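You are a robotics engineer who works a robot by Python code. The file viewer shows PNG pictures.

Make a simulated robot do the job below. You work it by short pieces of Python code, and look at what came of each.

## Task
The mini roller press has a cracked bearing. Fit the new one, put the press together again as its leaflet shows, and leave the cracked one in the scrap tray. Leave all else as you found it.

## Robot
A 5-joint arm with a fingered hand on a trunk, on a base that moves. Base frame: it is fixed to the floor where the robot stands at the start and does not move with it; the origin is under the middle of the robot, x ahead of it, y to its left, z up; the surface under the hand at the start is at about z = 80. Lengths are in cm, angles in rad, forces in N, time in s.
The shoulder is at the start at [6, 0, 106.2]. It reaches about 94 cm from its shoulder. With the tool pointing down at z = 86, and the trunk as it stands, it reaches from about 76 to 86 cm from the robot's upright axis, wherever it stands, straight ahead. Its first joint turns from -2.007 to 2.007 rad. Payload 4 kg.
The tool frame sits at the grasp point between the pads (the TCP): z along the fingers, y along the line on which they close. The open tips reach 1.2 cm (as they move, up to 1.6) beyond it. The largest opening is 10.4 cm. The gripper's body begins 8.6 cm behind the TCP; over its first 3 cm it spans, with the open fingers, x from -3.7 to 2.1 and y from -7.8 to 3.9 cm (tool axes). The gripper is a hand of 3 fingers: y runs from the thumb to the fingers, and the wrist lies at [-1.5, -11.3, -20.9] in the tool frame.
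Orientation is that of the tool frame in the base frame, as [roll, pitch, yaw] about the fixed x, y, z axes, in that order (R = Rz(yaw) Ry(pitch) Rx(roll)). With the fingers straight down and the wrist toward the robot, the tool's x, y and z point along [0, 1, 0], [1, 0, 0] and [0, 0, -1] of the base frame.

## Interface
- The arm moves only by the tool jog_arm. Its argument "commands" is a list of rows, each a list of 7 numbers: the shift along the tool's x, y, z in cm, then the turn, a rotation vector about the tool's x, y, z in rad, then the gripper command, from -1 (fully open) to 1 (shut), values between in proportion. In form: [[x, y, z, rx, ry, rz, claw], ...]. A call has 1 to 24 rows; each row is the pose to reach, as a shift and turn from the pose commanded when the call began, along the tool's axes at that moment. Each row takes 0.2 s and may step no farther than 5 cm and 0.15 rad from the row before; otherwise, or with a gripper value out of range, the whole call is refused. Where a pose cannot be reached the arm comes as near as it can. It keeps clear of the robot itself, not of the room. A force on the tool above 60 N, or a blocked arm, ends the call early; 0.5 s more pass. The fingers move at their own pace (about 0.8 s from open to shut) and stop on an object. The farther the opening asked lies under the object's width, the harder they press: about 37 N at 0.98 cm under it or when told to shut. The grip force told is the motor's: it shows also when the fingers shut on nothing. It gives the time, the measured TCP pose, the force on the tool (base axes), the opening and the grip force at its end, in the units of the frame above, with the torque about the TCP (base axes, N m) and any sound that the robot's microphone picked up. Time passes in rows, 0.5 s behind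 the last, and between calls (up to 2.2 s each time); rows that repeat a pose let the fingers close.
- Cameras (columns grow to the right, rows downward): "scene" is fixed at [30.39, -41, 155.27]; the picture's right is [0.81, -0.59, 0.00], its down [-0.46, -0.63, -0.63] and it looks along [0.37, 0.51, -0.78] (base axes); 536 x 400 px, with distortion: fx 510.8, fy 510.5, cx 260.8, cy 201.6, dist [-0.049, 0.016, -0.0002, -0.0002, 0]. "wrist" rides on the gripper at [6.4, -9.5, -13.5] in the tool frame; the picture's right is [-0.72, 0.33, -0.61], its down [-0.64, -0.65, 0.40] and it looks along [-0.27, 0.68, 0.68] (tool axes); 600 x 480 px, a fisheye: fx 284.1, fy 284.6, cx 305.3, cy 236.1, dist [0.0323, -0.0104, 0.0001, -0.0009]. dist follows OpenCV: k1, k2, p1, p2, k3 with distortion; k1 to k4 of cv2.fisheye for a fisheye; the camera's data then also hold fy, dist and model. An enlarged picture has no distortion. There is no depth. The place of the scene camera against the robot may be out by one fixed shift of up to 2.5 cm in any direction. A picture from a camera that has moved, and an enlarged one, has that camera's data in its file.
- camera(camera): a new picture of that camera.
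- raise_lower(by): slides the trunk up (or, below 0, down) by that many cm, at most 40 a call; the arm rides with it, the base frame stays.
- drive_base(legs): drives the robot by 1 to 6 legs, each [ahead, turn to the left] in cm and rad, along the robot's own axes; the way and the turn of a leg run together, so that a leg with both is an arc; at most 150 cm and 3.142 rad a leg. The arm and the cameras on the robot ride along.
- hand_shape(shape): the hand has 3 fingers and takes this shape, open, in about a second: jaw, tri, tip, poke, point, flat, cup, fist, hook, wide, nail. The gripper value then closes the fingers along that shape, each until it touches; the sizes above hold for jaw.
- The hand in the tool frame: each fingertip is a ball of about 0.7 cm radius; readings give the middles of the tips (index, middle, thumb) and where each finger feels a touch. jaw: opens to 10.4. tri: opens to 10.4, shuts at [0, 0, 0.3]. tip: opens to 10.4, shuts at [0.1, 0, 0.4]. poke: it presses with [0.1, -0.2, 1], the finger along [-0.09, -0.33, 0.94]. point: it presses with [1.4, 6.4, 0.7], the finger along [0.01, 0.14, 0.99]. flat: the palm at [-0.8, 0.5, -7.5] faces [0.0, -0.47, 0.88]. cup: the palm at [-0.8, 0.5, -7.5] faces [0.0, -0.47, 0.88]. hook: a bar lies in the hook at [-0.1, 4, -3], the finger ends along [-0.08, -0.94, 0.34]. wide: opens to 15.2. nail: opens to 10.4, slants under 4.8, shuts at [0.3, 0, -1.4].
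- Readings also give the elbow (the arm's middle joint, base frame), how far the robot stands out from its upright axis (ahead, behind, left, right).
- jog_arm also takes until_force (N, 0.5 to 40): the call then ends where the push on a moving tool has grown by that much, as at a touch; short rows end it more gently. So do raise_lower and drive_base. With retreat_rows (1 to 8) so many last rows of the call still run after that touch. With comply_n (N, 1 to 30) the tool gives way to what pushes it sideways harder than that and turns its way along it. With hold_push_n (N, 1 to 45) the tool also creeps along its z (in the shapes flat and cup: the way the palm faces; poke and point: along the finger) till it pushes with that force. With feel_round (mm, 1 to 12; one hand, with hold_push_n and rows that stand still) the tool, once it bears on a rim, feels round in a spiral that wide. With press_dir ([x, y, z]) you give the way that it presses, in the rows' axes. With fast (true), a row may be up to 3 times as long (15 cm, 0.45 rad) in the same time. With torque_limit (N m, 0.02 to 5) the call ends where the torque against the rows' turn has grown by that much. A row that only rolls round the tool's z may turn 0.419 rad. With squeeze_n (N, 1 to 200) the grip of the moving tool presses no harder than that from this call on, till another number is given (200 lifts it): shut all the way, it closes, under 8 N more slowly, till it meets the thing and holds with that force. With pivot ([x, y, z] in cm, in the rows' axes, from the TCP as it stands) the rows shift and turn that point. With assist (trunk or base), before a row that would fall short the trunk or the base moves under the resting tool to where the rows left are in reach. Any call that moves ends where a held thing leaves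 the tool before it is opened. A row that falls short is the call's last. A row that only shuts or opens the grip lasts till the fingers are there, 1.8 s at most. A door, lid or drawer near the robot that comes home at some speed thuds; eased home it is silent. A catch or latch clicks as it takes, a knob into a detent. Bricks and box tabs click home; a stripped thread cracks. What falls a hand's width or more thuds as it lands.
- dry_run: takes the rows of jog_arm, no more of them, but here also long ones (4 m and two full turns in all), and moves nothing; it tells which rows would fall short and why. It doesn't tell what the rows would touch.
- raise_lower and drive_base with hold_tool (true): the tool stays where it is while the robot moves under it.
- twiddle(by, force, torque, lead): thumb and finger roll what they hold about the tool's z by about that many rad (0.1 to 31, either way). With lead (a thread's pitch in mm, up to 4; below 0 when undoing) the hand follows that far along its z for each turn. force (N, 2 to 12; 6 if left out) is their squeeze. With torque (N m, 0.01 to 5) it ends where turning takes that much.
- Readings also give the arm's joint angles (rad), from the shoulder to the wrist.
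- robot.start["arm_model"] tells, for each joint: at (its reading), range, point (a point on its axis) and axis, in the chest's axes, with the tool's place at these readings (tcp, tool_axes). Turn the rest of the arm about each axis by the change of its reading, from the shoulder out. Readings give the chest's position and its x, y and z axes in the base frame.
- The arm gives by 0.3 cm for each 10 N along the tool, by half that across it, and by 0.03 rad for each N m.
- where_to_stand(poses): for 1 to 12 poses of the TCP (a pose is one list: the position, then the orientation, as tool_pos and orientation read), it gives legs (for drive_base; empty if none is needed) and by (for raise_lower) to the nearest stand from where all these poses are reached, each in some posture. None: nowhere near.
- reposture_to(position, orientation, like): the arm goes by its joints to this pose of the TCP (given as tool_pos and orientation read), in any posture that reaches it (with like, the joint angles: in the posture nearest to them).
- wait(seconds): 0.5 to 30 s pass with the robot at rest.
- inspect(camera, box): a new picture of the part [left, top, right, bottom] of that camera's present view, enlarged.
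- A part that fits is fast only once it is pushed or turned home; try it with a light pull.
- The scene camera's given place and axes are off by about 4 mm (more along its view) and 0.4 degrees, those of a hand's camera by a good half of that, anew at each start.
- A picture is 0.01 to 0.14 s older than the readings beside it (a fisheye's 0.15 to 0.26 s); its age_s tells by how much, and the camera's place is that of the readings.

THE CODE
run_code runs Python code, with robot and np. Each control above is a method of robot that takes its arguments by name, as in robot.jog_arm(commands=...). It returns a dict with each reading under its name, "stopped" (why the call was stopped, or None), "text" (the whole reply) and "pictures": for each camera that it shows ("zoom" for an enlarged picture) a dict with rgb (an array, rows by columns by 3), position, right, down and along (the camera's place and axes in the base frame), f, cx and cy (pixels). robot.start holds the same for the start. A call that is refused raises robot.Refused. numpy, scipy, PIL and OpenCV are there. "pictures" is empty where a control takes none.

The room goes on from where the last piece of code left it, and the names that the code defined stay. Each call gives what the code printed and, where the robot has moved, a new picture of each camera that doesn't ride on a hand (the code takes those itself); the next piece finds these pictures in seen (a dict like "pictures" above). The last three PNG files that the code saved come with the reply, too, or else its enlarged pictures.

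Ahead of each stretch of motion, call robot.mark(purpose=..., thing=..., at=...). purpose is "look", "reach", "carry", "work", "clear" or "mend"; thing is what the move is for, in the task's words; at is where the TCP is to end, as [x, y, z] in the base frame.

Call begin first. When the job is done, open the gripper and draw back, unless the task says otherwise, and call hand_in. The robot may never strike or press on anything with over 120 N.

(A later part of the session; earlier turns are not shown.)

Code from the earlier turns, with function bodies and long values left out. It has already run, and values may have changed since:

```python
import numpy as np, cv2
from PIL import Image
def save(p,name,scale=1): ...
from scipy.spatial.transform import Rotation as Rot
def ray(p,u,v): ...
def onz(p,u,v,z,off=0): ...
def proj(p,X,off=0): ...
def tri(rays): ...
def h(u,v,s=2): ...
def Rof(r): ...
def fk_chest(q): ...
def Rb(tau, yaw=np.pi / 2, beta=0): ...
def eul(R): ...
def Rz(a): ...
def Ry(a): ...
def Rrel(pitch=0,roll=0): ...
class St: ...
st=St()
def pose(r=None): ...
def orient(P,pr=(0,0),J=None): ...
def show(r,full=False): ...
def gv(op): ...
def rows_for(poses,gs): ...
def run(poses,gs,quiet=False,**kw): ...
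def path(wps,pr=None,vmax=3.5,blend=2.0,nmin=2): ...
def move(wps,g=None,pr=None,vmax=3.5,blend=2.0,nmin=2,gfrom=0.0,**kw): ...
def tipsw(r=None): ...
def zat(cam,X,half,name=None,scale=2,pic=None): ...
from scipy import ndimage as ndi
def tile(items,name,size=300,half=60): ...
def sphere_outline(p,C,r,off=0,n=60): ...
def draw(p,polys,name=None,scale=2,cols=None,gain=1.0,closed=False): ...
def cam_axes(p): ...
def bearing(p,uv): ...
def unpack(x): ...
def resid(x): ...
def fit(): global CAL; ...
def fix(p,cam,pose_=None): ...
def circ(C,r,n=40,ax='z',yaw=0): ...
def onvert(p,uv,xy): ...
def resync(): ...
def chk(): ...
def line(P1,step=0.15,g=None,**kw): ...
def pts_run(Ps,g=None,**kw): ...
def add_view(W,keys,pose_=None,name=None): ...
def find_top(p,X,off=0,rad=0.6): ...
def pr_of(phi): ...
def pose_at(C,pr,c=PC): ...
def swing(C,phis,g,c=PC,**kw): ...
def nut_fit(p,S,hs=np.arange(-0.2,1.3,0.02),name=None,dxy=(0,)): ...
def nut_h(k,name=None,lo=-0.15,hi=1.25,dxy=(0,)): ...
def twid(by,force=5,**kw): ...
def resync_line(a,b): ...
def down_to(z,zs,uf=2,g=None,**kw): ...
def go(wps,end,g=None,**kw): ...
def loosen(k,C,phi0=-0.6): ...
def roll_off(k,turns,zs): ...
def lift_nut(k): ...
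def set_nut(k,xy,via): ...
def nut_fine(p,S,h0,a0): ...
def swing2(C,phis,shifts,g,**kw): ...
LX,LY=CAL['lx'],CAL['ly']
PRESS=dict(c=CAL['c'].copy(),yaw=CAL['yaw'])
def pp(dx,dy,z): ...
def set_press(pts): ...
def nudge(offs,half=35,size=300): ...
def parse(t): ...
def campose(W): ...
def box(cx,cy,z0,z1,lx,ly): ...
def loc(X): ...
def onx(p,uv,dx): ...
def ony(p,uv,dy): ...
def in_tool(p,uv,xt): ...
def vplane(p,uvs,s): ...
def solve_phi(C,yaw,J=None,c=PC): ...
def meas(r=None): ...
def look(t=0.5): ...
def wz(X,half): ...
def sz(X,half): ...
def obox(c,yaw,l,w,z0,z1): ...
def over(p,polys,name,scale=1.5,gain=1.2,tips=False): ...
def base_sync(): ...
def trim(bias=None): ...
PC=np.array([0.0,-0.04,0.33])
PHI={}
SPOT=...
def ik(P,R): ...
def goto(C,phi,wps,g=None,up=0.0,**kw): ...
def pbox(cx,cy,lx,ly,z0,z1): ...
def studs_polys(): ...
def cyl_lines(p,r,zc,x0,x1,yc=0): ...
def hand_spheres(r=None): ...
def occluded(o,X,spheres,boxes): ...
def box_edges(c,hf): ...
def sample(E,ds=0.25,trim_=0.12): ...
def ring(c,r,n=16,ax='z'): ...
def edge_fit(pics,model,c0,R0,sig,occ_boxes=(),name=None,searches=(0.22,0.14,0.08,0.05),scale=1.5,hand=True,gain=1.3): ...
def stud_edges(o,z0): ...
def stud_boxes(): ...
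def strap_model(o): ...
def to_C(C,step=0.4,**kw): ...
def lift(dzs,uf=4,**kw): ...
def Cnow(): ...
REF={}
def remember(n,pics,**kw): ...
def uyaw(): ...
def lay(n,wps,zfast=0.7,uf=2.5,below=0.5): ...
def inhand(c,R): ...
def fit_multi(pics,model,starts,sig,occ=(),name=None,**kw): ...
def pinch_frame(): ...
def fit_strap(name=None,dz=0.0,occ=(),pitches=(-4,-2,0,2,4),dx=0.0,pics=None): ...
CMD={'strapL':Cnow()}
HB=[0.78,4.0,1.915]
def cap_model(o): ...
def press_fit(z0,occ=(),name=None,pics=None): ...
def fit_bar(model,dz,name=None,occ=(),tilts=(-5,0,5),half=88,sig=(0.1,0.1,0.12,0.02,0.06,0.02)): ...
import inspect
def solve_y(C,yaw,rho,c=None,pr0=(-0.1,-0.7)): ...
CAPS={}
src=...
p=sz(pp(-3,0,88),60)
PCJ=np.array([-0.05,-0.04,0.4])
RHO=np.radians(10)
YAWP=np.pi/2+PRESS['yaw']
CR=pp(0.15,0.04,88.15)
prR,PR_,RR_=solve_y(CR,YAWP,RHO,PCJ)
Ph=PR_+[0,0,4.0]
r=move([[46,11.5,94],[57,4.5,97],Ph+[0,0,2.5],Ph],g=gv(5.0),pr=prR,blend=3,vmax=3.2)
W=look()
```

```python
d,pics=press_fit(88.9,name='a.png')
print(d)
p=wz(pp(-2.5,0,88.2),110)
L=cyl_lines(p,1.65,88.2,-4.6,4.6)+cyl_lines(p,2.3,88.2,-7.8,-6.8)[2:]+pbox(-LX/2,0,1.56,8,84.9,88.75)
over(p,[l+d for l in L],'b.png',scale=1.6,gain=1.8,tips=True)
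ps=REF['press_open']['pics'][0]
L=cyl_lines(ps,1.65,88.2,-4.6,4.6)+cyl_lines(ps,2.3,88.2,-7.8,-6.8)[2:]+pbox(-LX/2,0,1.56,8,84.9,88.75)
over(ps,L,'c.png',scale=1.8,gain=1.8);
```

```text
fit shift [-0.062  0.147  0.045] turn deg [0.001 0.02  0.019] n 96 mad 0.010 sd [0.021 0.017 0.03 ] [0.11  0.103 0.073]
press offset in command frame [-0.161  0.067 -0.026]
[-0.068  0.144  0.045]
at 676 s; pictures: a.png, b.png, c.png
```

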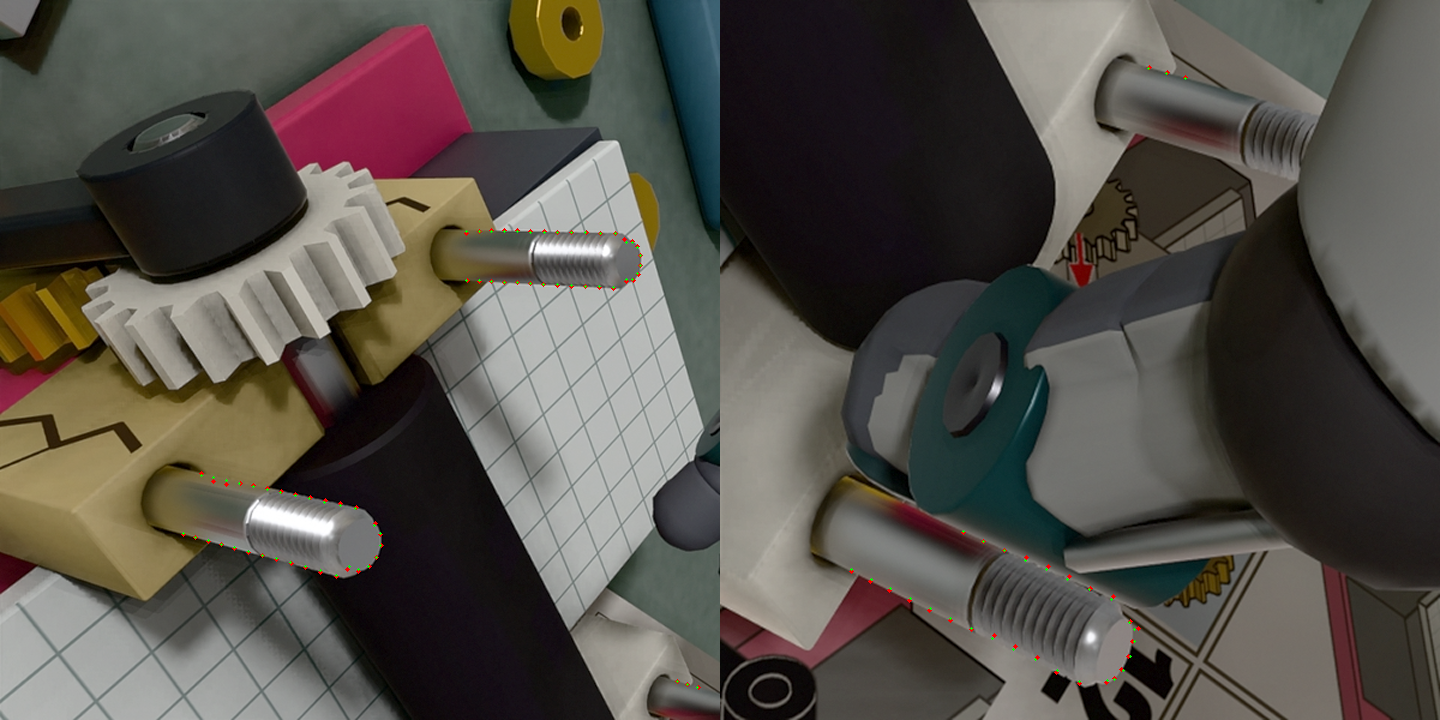

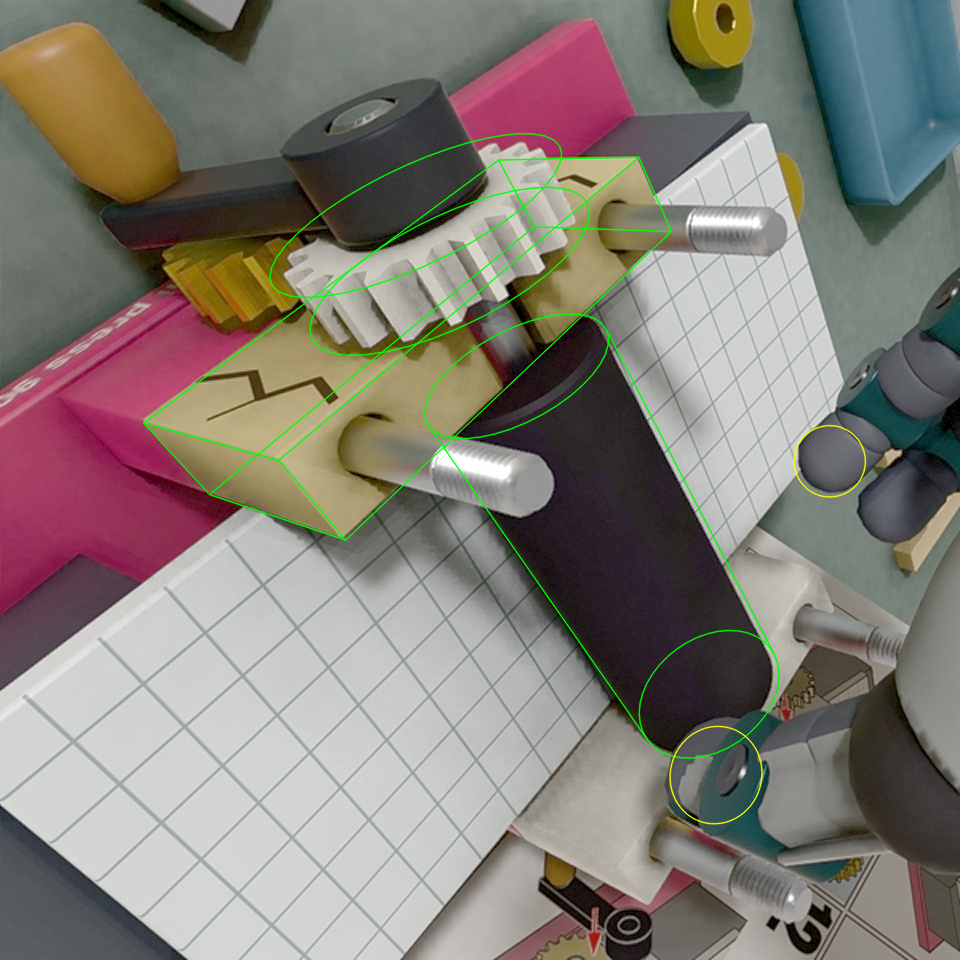

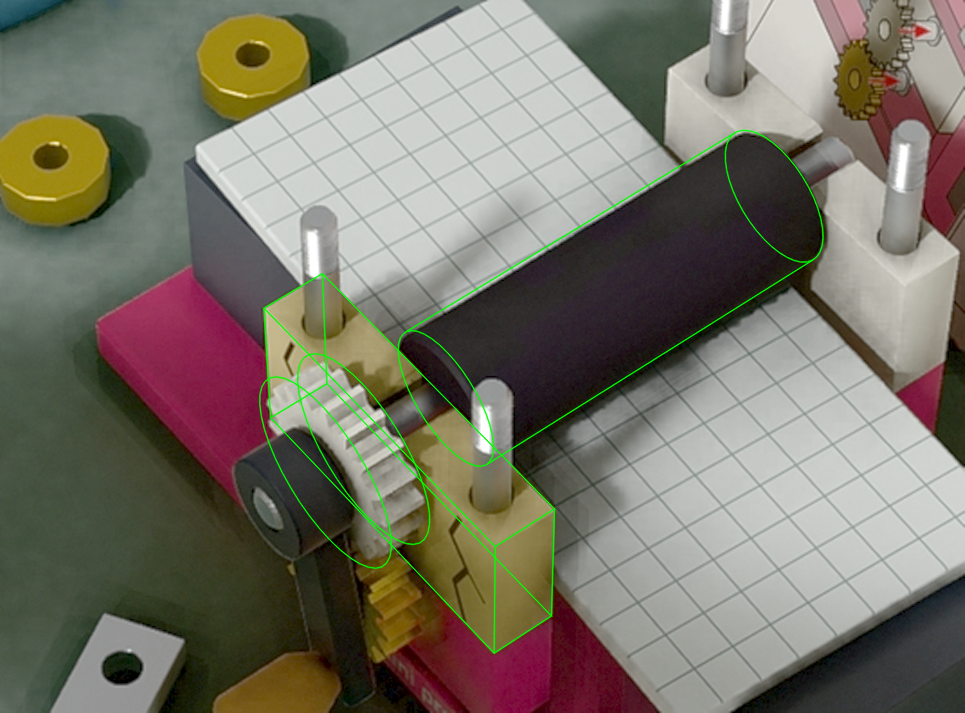

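```python
REF['roller_hover']=dict(pics=pics+[p],PW=st.PW,d=d)
CR=pp(0.15,0.06,88.17); prR,PR_,RR_=solve_y(CR,YAWP,RHO,PCJ); st.pr=prR
P0=st.P.copy()
r=pts_run([PR_+[0,0,dz] for dz in (3.5,3.0,2.5,2.0,1.5,1.1,0.75,0.45,0.2,0)],g=[gv(5.0)]*2+[gv(4.3)]*8,until_force=3)
if r['stopped']: resync_line(P0,PR_); print('stopped at',st.P-PR_)
W=look(); p=wz(pp(-2.5,0,89),110); over(p,[],'b.png',scale=1.6,gain=1.8,tips=True);
```

```text
clock: 678.1 | tool_pos: [64.26, 1.72, 88.6] | orientation: [-2.933, 0.557, -2.994] | contact_force: [-0.5, 0.0, -0.2] | wrist_torque: [0.03, 0.0, 0.02] | finger_gap: 4.3 | finger_force: 0.1 | fingertips: [[0.53, 2.76, 0.33], [-1.09, 2.86, 0.46], [0.04, -3.0, 0.28]] | joints allow a turn about the tool's z of: [0.0, 0.0]
est-cmd [0.011 0.018 0.151] [-0.002  0.002  0.   ]
at 679 s; pictures: scene, b.png
```

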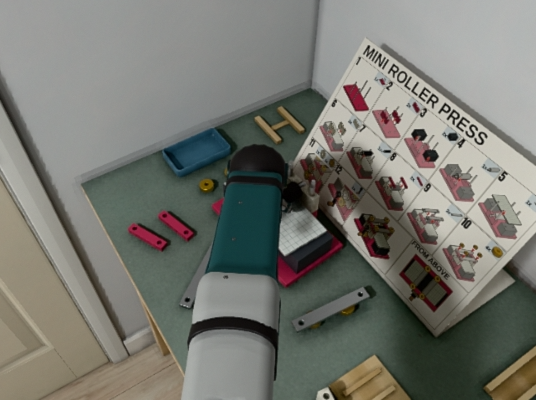

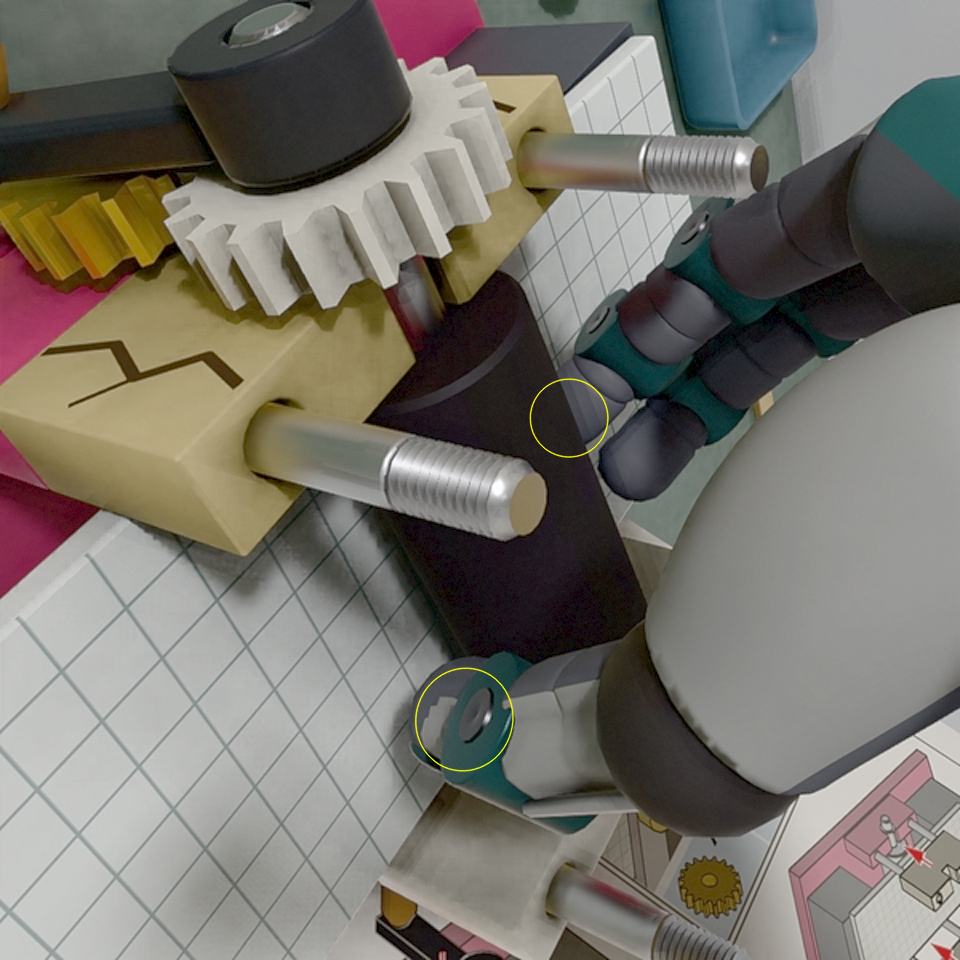

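```python
Pg=PR_+[0,0,-0.15]
r=pts_run([Pg]*4,g=[st.g,1,1,1],squeeze_n=22)
W=look(0); REF['roller_seat']=dict(pics=[wz(pp(-5,0,88),120)],PW=st.PW,P=st.P.copy(),R=st.R.copy(),last=st.last)
CMD['roller']=st.P.copy()
robot.mark(purpose='carry',thing='upper roller with gear and crank',at=[41.3,-22,81.9])
r=lift([0.15,0.35,0.6,0.9,1.3,1.8],uf=9)
W=look(); p=wz(pp(-4,0,89.5),130); over(p,[],'b.png',scale=1.6,gain=1.8,tips=True); show(st.last)
```

```text
clock: 680.2 | tool_pos: [64.35, 1.82, 88.38] | orientation: [-2.933, 0.557, -2.994] | contact_force: [0.1, 0.2, 0.0] | mean force: [0.0, -0.79, -0.03] | wrist_torque: [-0.05, 0.0, 0.04] | finger_gap: 2.32 | finger_force: 21.7 | fingertips: [[0.52, 1.83, 0.33], [-1.08, 1.73, 0.42], [0.06, -2.21, 0.28]] | touch: [[0.54, 1.43, 0.39], [-1.07, 1.43, 0.45], [0.07, -1.7, 0.44]] | joints allow a turn about the tool's z of: [0.0, 0.0]
est-cmd [0.042 0.067 0.116] [-0.002  0.001  0.001]
clock: 682.4 | tool_pos: [64.41, 1.75, 90.14] | orientation: [-2.933, 0.557, -2.994] | contact_force: [-1.0, 0.4, -3.7] | wrist_torque: [0.02, 0.01, 0.0] | finger_gap: 2.32 | finger_force: 22.4 | fingertips: [[0.51, 1.94, 0.36], [-1.08, 1.73, 0.42], [0.09, -2.29, 0.33]] | touch: [[0.51, 1.49, 0.38], [-1.07, 1.35, 0.49], [0.09, -1.72, 0.41]] | joints allow a turn about the tool's z of: [0.0, 0.0]
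est-cmd [0.085 0.062 0.059] [-0.002  0.001  0.   ]
clock: 683.0 | tool_pos: [64.41, 1.75, 90.13] | orientation: [-2.933, 0.557, -2.994] | contact_force: [-0.7, 0.5, -3.6] | mean force: [-0.56, 0.18, -3.51] | wrist_torque: [0.01, 0.01, -0.02] | finger_gap: 2.32 | finger_force: 22.4 | fingertips: [[0.51, 1.94, 0.36], [-1.08, 1.73, 0.42], [0.09, -2.29, 0.33]] | touch: [[0.51, 1.43, 0.38], [-1.11, 1.38, 0.46], [0.14, -1.71, 0.38]]
at 683 s; pictures: scene, b.png
```

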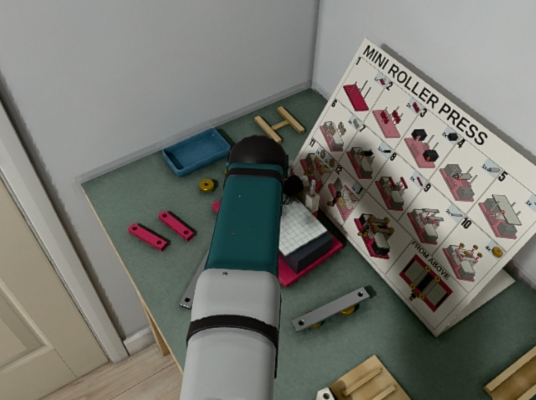

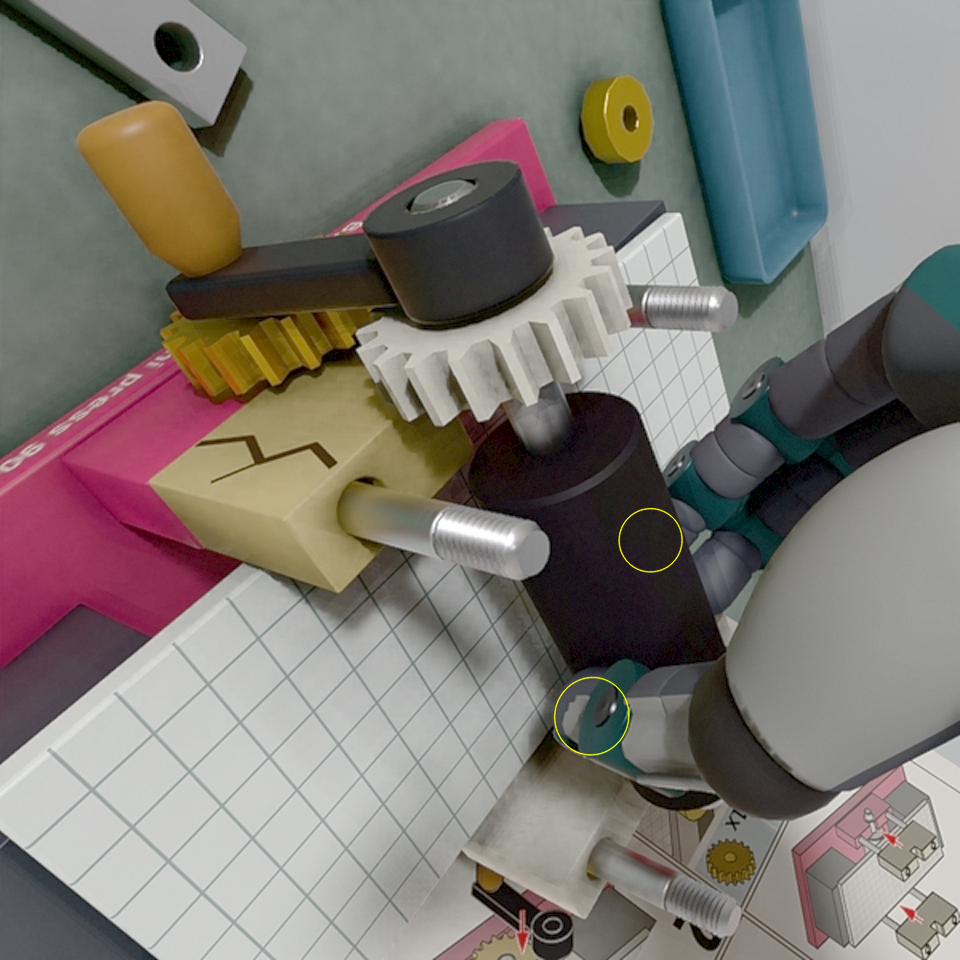

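```python
REF['roller_up']=dict(pics=[wz(Cnow()+[-5,0,0],120)],PW=st.PW,P=st.P.copy(),R=st.R.copy(),last=st.last)
SPOT['roller']=np.array([41.1,-22,81.62])
Pp,Rp=pose_at(SPOT['roller'],prR,PCJ)
print(Pp,np.degrees(np.arctan2(Rp[1,1],Rp[0,1])),ik(Pp,Rp),ik(Pp+[0,0,7],Rp)[:2],ik(st.P+[0,0,7.5],st.R)[:2])
P=st.P.copy()
r=move([P+[0,0,7.5],[52,-11,97.5],Pp+[0,0,12],Pp+[0,0,6.5]],blend=3,vmax=2.6)
W=look(); save(W,'w.png',1.5)
```

```text
[ 40.834 -21.931  81.918] 95.33551516872805 (array([-0.591,  0.499,  2.303, -0.356, -0.975]), np.float64(0.001228697150336914), array([ 22.371, -43.098, 134.204])) (array([-0.591,  0.296,  2.307, -0.158, -0.975]), np.float64(0.0019997076001842654)) (array([-0.533,  1.151,  0.495,  0.799, -0.975]), np.float64(0.003797077777558621))
clock: 691.1 | tool_pos: [40.86, -21.98, 88.33] | orientation: [-2.934, 0.56, -2.938] | contact_force: [-0.2, -0.6, -3.8] | wrist_torque: [0.02, -0.02, 0.0] | finger_gap: 2.16 | finger_force: 22.1 | fingertips: [[0.76, 1.95, 0.38], [-1.12, 1.8, 0.39], [0.0, -2.09, 0.37]] | touch: [[0.62, 1.46, 0.37], [-1.02, 1.45, 0.45], [-0.02, -1.7, 0.33]] | joints allow a turn about the tool's z of: [0.0, 0.0]
est-cmd [ 0.074  0.005 -0.011] [-0.     0.    -0.001]
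at 692 s; pictures: scene, w.png
```

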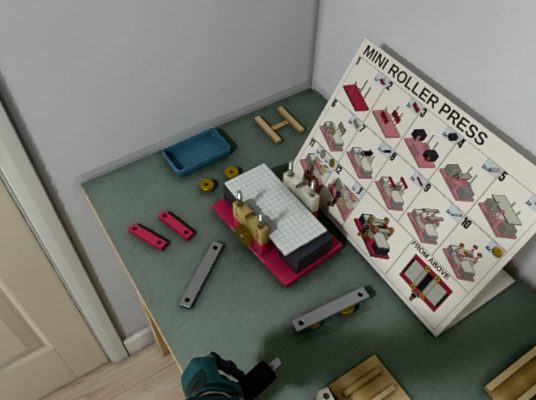

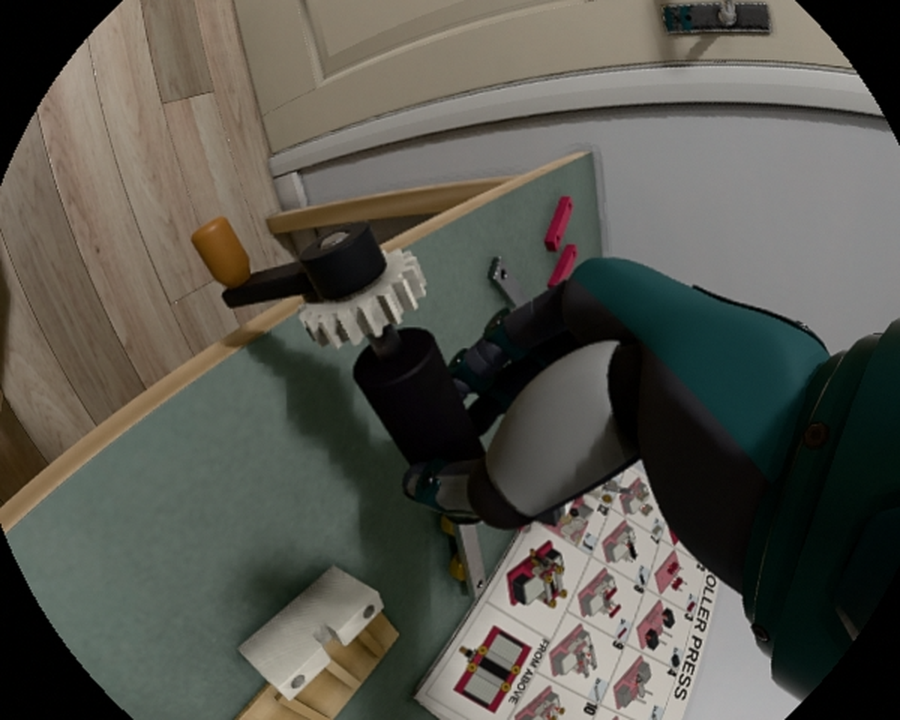

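```python
Wf=fix(W,'wrist',st.PW)
im=W['rgb'].astype(float)
for y in (-34,-30,-26,-22,-5,5,15):
    xs=np.arange(32,41,0.05); uv=proj(Wf,np.stack([xs,0*xs+y,0*xs+80.0],1))
    v=np.stack([ndi.map_coordinates(im[...,c],[uv[:,1],uv[:,0]],order=1) for c in range(3)],1)
    s=(v[:,0]-v[:,1])/(v.sum(1)+1); j=np.argmin(np.diff(ndi.gaussian_filter1d(s,2))); print(y,round(xs[j],2),round(37.2+0.066*y,2))
a=REF['roller_seat']['pics'][0]; Ps,Rs=REF['roller_seat']['PW']
b=wz(st.PW[0]+st.PW[1]@Rs.T@(pp(-5,0,88)-Ps),120)
Image.fromarray(np.hstack([draw(a,[],None,1.2,None,1.7),draw(b,[],None,1.2,None,1.7)])).save('a.png')
```

```text
-34 35.1 34.96
-30 35.35 35.22
-26 35.6 35.48
-22 34.55 35.75
-5 36.0 36.87
5 37.65 37.53
15 38.35 38.19
at 692 s; pictures: a.png
```

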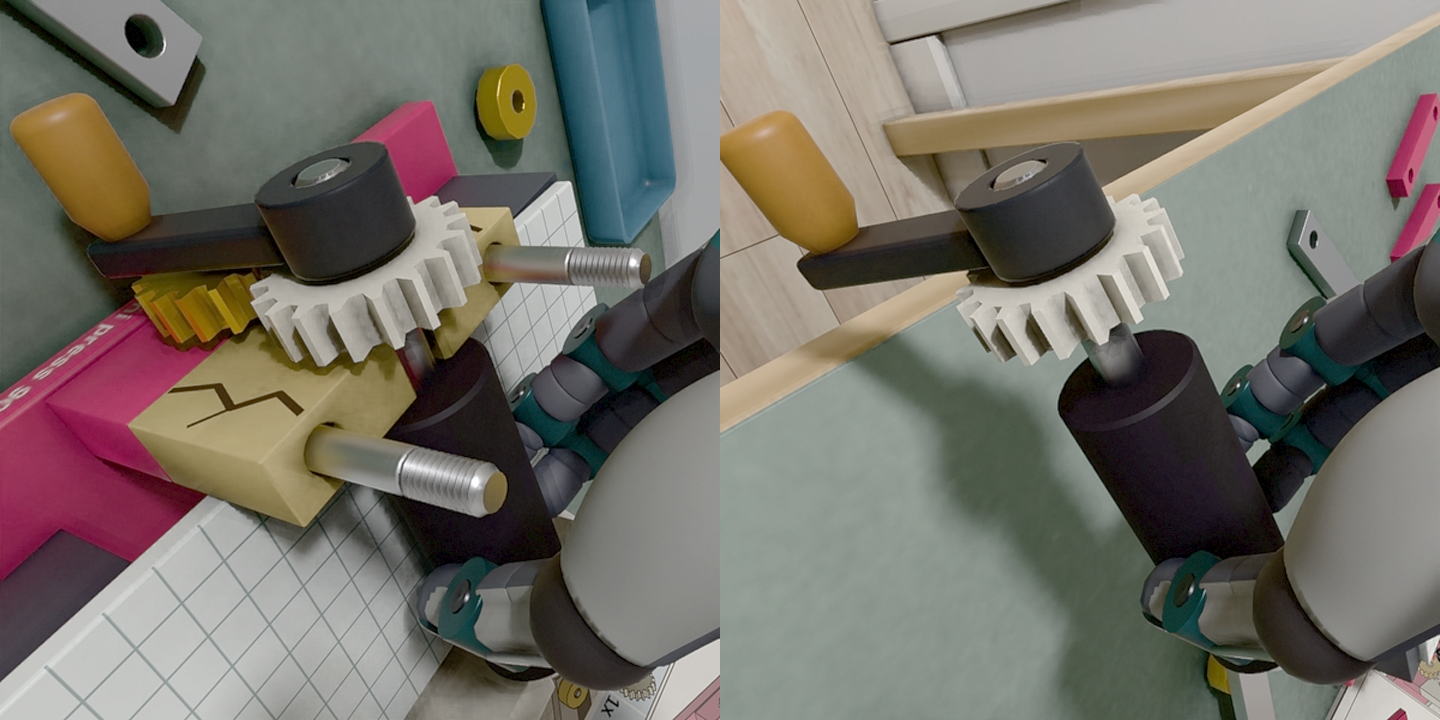

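```python
P=st.P.copy()
r=pts_run([P+[0,0,-dz] for dz in (0.7,2.0,3.4,4.6,5.4)],quiet=True)
if not r['stopped']:
    r=down_to(Pp[2]-0.3,Pp[2]+0.6,uf=4.0)
W=look(); show(st.last); print(st.P-Pp)
p=wz(st.P+[-3,0,0],130); over(p,[],'b.png',scale=1.5,gain=1.8);
```

```text
clock: 695.3 | tool_pos: [40.86, -21.88, 82.11] | orientation: [-2.937, 0.56, -2.939] | contact_force: [0.1, -0.1, -2.4] | wrist_torque: [0.02, 0.01, -0.01] | finger_gap: 2.17 | finger_force: 21.9 | fingertips: [[0.53, 1.97, 0.37], [-1.12, 1.91, 0.45], [-0.05, -2.03, 0.28]] | touch: [[0.53, 1.59, 0.4], [-1.08, 1.37, 0.48], [0.05, -1.57, 0.3]] | joints allow a turn about the tool's z of: [0.0, 0.0] | stopped in row 8: the force on the tool changed by as much as was asked; the commanded pose now lies on the row's line, as far along as the tool got
est-cmd [ 0.093  0.086 -0.001] [ 0.001  0.001 -0.002]
clock: 695.8 | tool_pos: [40.86, -21.87, 82.12] | orientation: [-2.937, 0.56, -2.939] | contact_force: [-0.2, 0.3, -1.7] | mean force: [-0.51, -0.17, -2.16] | wrist_torque: [0.01, -0.01, -0.01] | finger_gap: 2.16 | finger_force: 22.3 | fingertips: [[0.53, 1.97, 0.37], [-1.12, 1.91, 0.45], [-0.05, -2.03, 0.28]] | touch: [[0.44, 1.61, 0.38], [-1.07, 1.45, 0.48], [0.14, -1.59, 0.34]]
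[0.    0.    0.158]
at 696 s; pictures: scene, b.png
```

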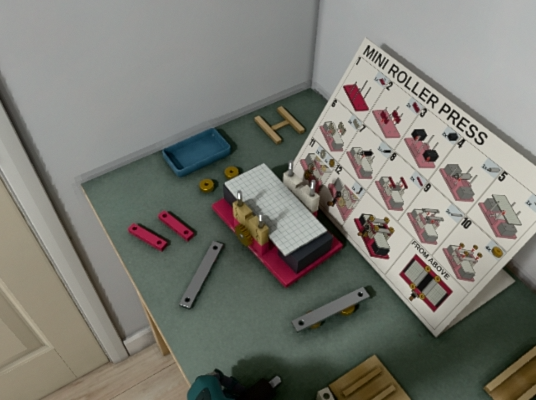

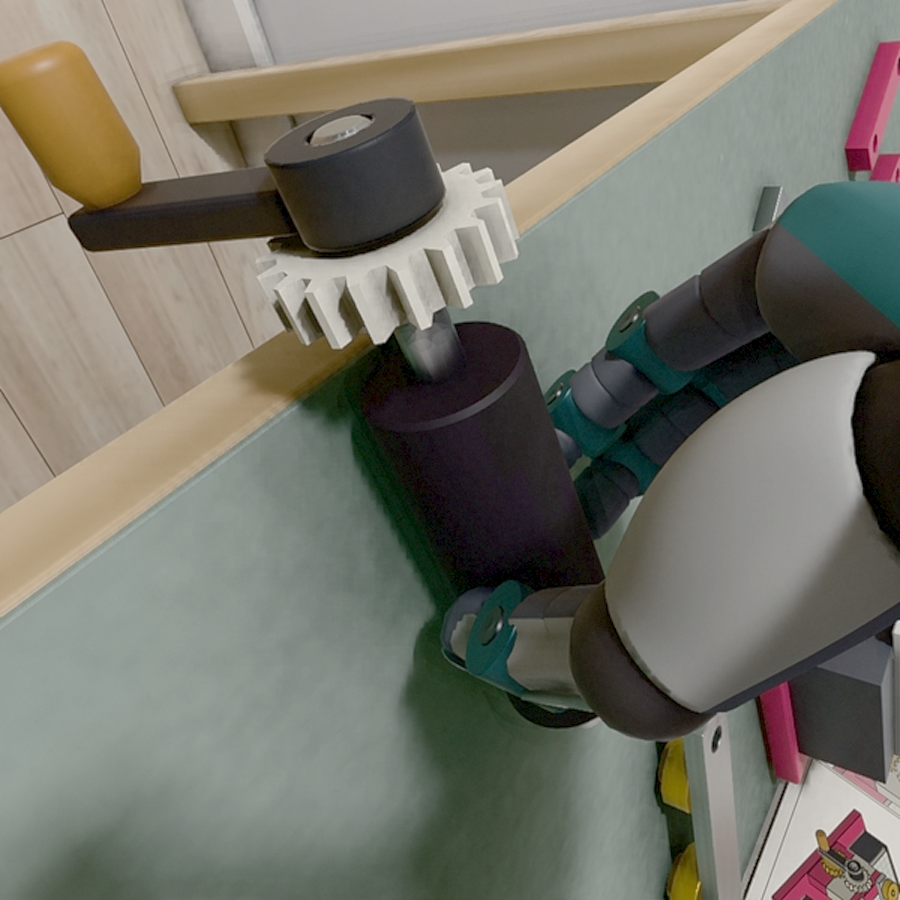

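```python
P=st.P+[0,0,-0.12]
r=pts_run([P]*2)
CMD['roller_park']=P.copy()
robot.mark(purpose='clear',thing='upper roller',at=list(P+[0,0,7]))
r=pts_run([P]*4,g=[gv(3.0),gv(3.6),gv(4.6),gv(4.6)])
W=look(); p1=wz(st.P+[-3,0,0],130)
W=look(1.0); p2=wz(st.P+[-3,0,0],130); show(st.last)
Image.fromarray(np.hstack([draw(p1,[],None,1.2,None,1.7),draw(p2,[],None,1.2,None,1.7)])).save('a.png')
```

```text
clock: 696.2 | tool_pos: [40.84, -21.88, 82.1] | orientation: [-2.936, 0.561, -2.938] | contact_force: [0.5, 1.6, -0.3] | wrist_torque: [0.03, 0.0, -0.01] | finger_gap: 2.19 | finger_force: 22.2 | fingertips: [[0.53, 1.97, 0.37], [-1.12, 1.91, 0.45], [-0.05, -2.03, 0.28]] | touch: [[0.49, 1.55, 0.4], [-1.08, 1.37, 0.5], [-0.07, -1.49, 0.3]] | joints allow a turn about the tool's z of: [0.0, 0.0]
clock: 698.0 | tool_pos: [40.93, -21.93, 82.02] | orientation: [-2.938, 0.561, -2.94] | contact_force: [0.5, -1.2, 4.2] | mean force: [0.48, -0.64, 2.11] | wrist_torque: [0.07, 0.02, -0.02] | finger_gap: 4.61 | finger_force: 0.1 | fingertips: [[0.62, 3.06, 0.3], [-1.01, 2.98, 0.39], [0.07, -3.05, 0.29]] | touch: [[0.94, 3.29, 1.1], -, -] | joints allow a turn about the tool's z of: [0.0, 0.0]
est-cmd [0.042 0.052 0.122] [ 0.003  0.001 -0.002]
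est-cmd [0.019 0.05  0.12 ] [ 0.004  0.001 -0.002]
clock: 699.5 | tool_pos: [40.89, -21.89, 82.06] | orientation: [-2.943, 0.561, -2.942] | contact_force: [0.5, -0.8, 3.3] | mean force: [0.18, -1.18, 5.28] | wrist_torque: [0.16, 0.04, -0.03] | finger_gap: 4.6 | finger_force: 0.1 | fingertips: [[0.62, 3.07, 0.42], [-1.01, 2.98, 0.39], [0.07, -3.05, 0.29]] | touch: [[0.96, 3.2, 1.2], -, -]
at 700 s; pictures: scene, a.png
```

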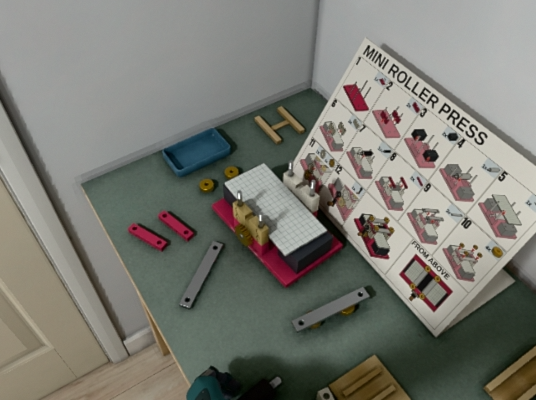

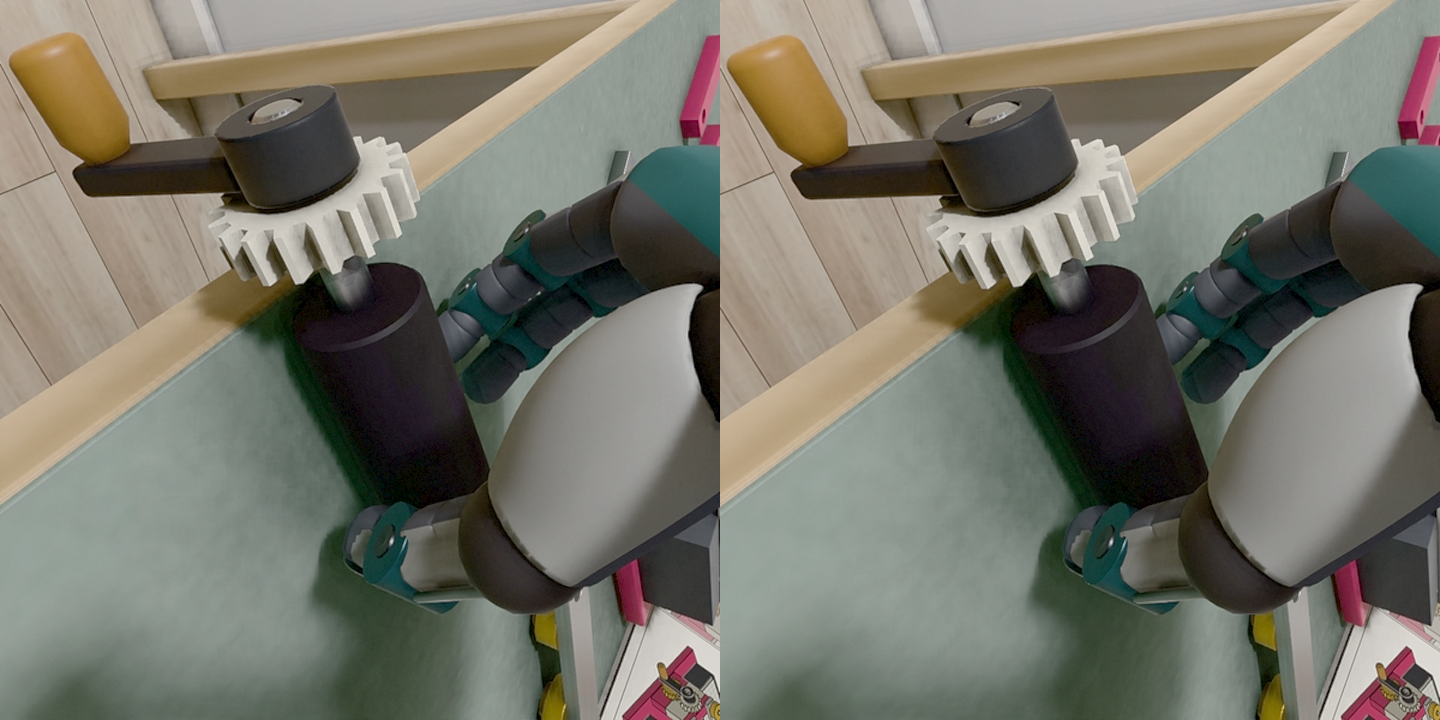

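```python
REF['roller_park']=dict(pics=[p2],PW=st.PW,P=st.P.copy(),R=st.R.copy(),last=st.last)
P=st.P.copy()
r=pts_run([P+[0,0,dz] for dz in (0.4,1.2,2.6,4.5,6.5)],quiet=True)
W=look(); REF['roller_park_up']=dict(pics=[wz(P+[-3,0,0],110)],PW=st.PW); over(REF['roller_park_up']['pics'][0],[],'b.png',1.0,1.7)
CB=pp(-LX/2-0.2,0.06,88.2)
robot.mark(purpose='reach',thing='cracked bearing',at=list(CB))
r=robot.hand_shape(shape='tip'); st.last=r; st.g=-1.0
r=goto(CB,PHI['bear'],[[44,-17,95],[55,-2,97.5]],g=gv(9.4),up=5.0,blend=3,vmax=3.2)
W=look(); d,pics=press_fit(88.9,name='a.png'); save(W,'w.png',1.4)
```

```text
est-cmd [ 0.093 -0.112 -0.045] [-0.001  0.001 -0.001]
clock: 705.9 | tool_pos: [58.45, 1.4, 93.52] | orientation: [-3.135, 0.664, -3.097] | contact_force: [0.3, 0.9, -0.7] | wrist_torque: [0.0, -0.02, -0.04] | finger_gap: 9.02 | finger_force: 0.1 | fingertips: [[0.05, 5.47, 0.31], [-0.91, -0.37, -4.66], [0.01, -5.48, 0.33]] | joints allow a turn about the tool's z of: [0.0, 0.0]
est-cmd [-0.009 -0.011  0.069] [-0.004 -0.003  0.004]
fit shift [-0.108  0.051  0.084] turn deg [ 0.013  0.008 -0.016] n 110 mad 0.010 sd [0.035 0.019 0.024] [0.107 0.099 0.074]
press offset in command frame [-0.098  0.061  0.016]
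at 706 s; pictures: scene, b.png, a.png, w.png
```

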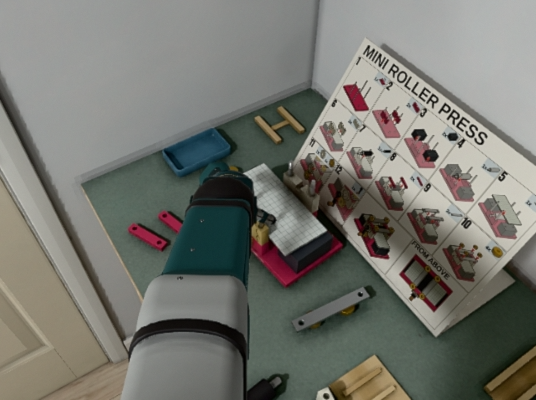

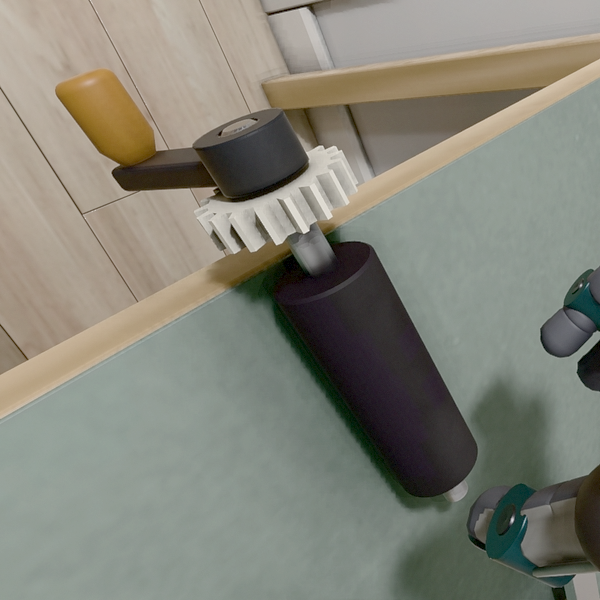

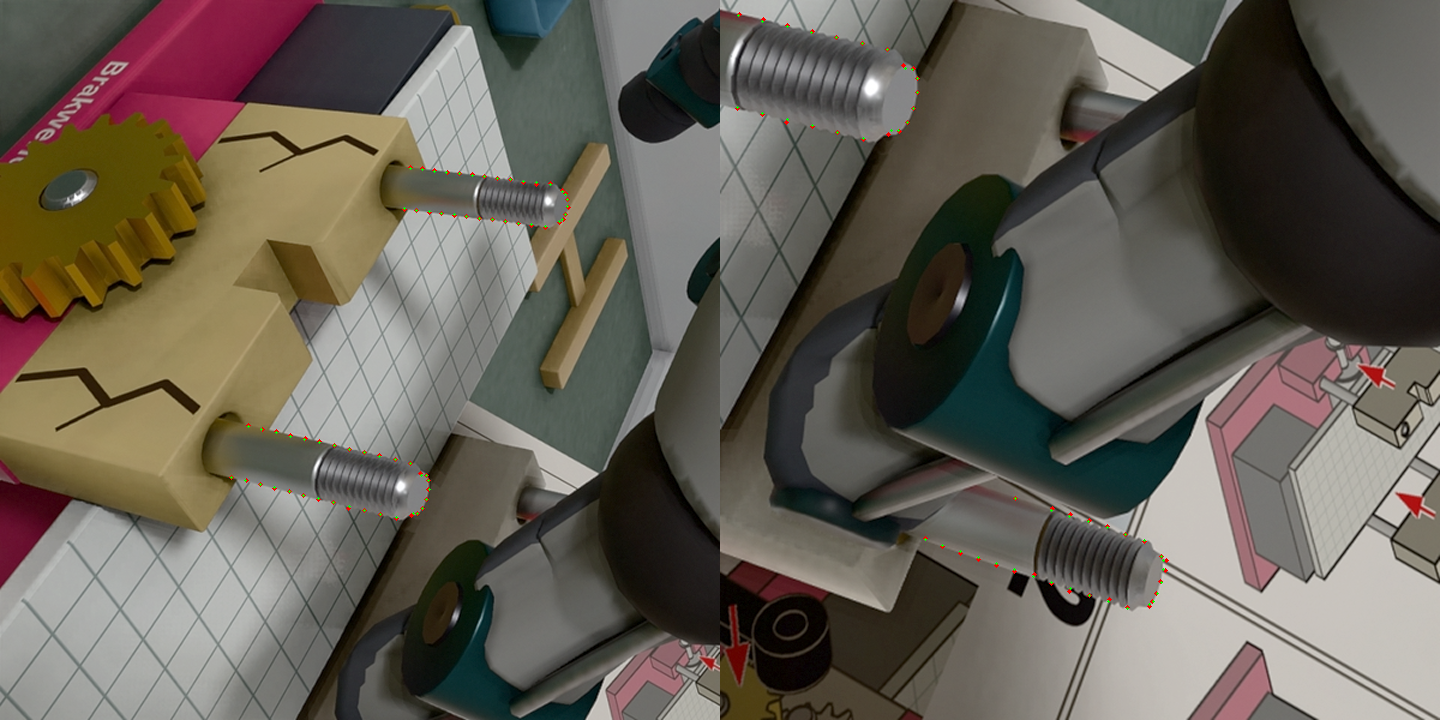

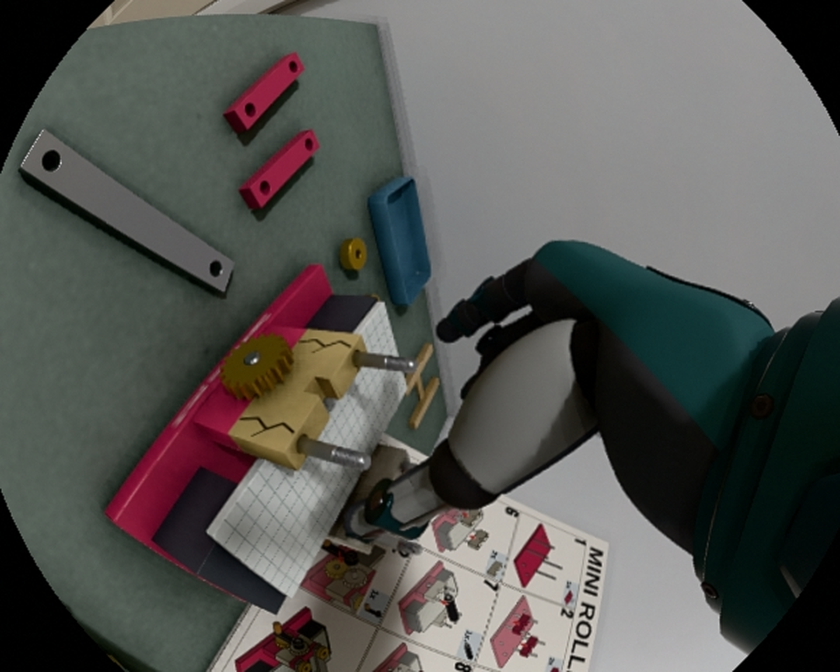

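```python
CB=pp(-LX/2-0.14,0.06,88.22); Pb,Rb=pose_at(CB,st.pr,PC); P0=st.P.copy()
r=pts_run([Pb+[0,0,dz] for dz in (4.5,4,3.5,3.0,2.5,2.0,1.5,1.1,0.7,0.35,0.1,0)],until_force=2.5)
if r['stopped']: resync_line(P0,Pb); print('stopped at',st.P-Pb)
else:
    r=pts_run([Pb]*4,g=1.0,squeeze_n=9)
W=look(); p=wz(CB,110); over(p,[l+d for l in pbox(-LX/2,0,1.56,8,84.9,88.75)],'b.png',scale=1.5,gain=1.6,tips=True)
bear_model=lambda o:(box_edges([0,0,0],HB),[([0,0,0],HB)])
c,R=fit_bar(bear_model,-1.4,'a.png',occ=stud_boxes(),half=105)
```

```text
clock: 709.2 | tool_pos: [58.47, 1.54, 88.33] | orientation: [-3.135, 0.664, -3.095] | contact_force: [-0.4, 0.0, -0.2] | wrist_torque: [0.0, -0.01, -0.01] | finger_gap: 9.02 | finger_force: 0.0 | fingertips: [[0.05, 5.47, 0.31], [-0.91, -0.37, -4.66], [0.01, -5.48, 0.33]] | joints allow a turn about the tool's z of: [0.0, 0.0]
clock: 711.2 | tool_pos: [58.47, 1.51, 88.36] | orientation: [-3.137, 0.664, -3.098] | contact_force: [0.8, -1.0, -0.3] | mean force: [0.08, -0.37, 0.04] | wrist_torque: [0.03, -0.01, 0.01] | finger_gap: 7.66 | finger_force: 8.6 | fingertips: [[-0.03, 4.4, 0.39], [-0.97, -0.44, -5.71], [-0.02, -4.62, 0.32]] | touch: [[-0.01, 3.92, 0.47], -, [-0.03, -4.15, 0.24]] | joints allow a turn about the tool's z of: [0.0, 0.0]
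est-cmd [0.032 0.056 0.001] [-0.004 -0.003  0.003]
fit shift [0.011 0.035 0.04 ] turn deg [ 0.206 -0.082 -0.372] n 95 mad 0.005 sd [0.046 0.027 0.032] [0.365 0.568 0.365]
in hand [ 0.011  0.005 -1.36 ] [ 0.206 -0.082 -0.372] clock 711.8
at 712 s; pictures: scene, b.png, a.png
```

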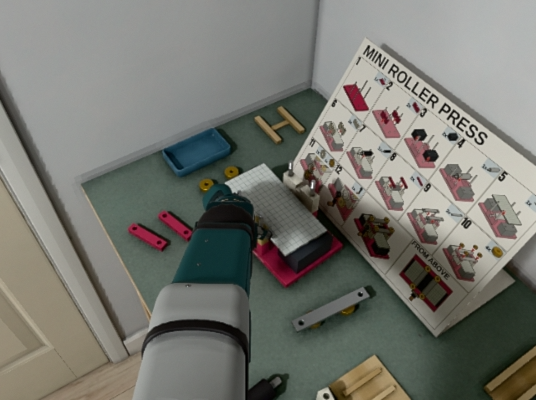

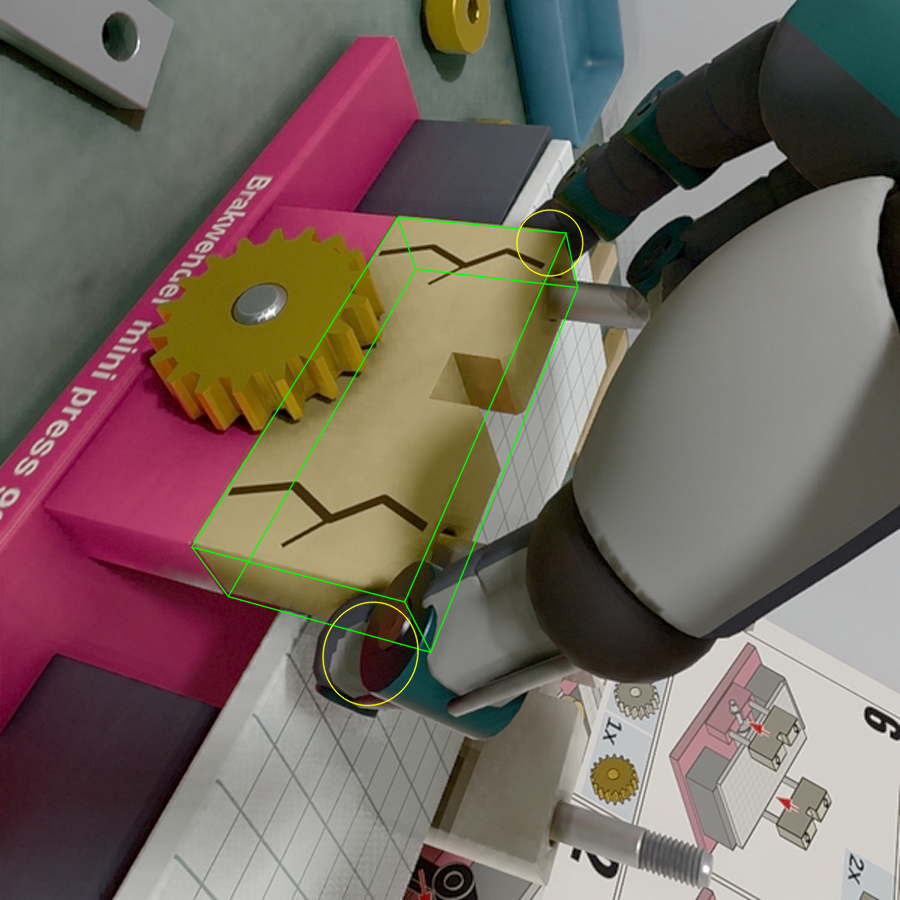

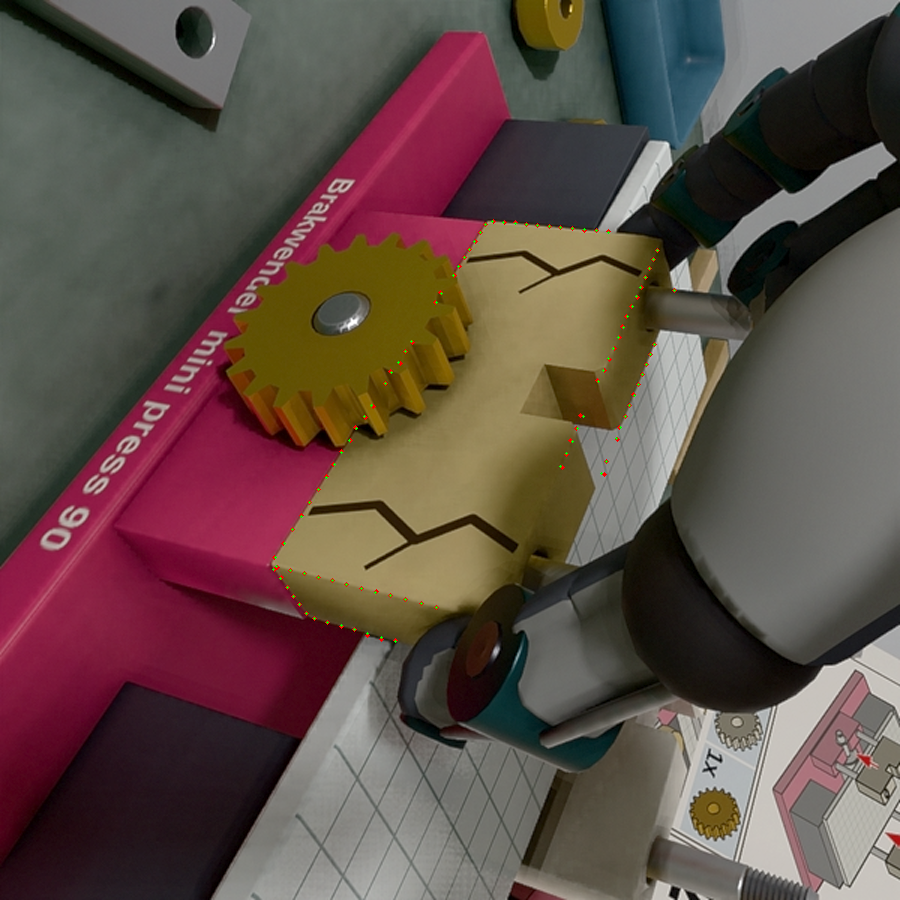

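```python
remember('old_seat',[p],c=c,Rb=R,d=d); CMD['bear']=Cnow()
SPOT['old']=np.array([50.,-9,83.35])
robot.mark(purpose='carry',thing='cracked bearing',at=list(SPOT['old']))
r=lift([0.2,0.5]+list(np.arange(1.0,8.01,0.5)),uf=4)
W=look(); 
c,R=fit_bar(bear_model,-1.36,'a.png',occ=stud_boxes(),half=105)
d,pics=press_fit(85.2,occ=[(c,R,np.array(HB))],name='b.png')
```

```text
clock: 715.7 | tool_pos: [58.43, 1.31, 96.47] | orientation: [-3.135, 0.664, -3.095] | contact_force: [0.1, -0.2, 0.4] | wrist_torque: [-0.01, -0.02, 0.0] | finger_gap: 7.47 | finger_force: 9.2 | fingertips: [[-0.03, 4.4, 0.39], [-0.92, -0.14, -5.93], [0.16, -4.56, 0.29]] | touch: [[-0.05, 3.99, 0.36], -, [0.09, -4.14, 0.28]] | joints allow a turn about the tool's z of: [0.0, 0.0]
est-cmd [ 0.001 -0.002 -0.051] [-0.005 -0.002  0.004]
fit shift [-0.04   0.051 -0.032] turn deg [-0.127  0.889 -0.721] n 107 mad 0.004 sd [0.044 0.026 0.03 ] [0.339 0.512 0.37 ]
in hand [-0.04   0.021 -1.392] [-0.127  0.889 -0.721] clock 716.2
fit shift [-0.099  0.034  0.126] turn deg [ 0.01   0.008 -0.006] n 168 mad 0.011 sd [0.027 0.014 0.038] [0.097 0.109 0.061]
press offset in command frame [-0.1    0.036  0.177]
at 716 s; pictures: scene, a.png, b.png
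```

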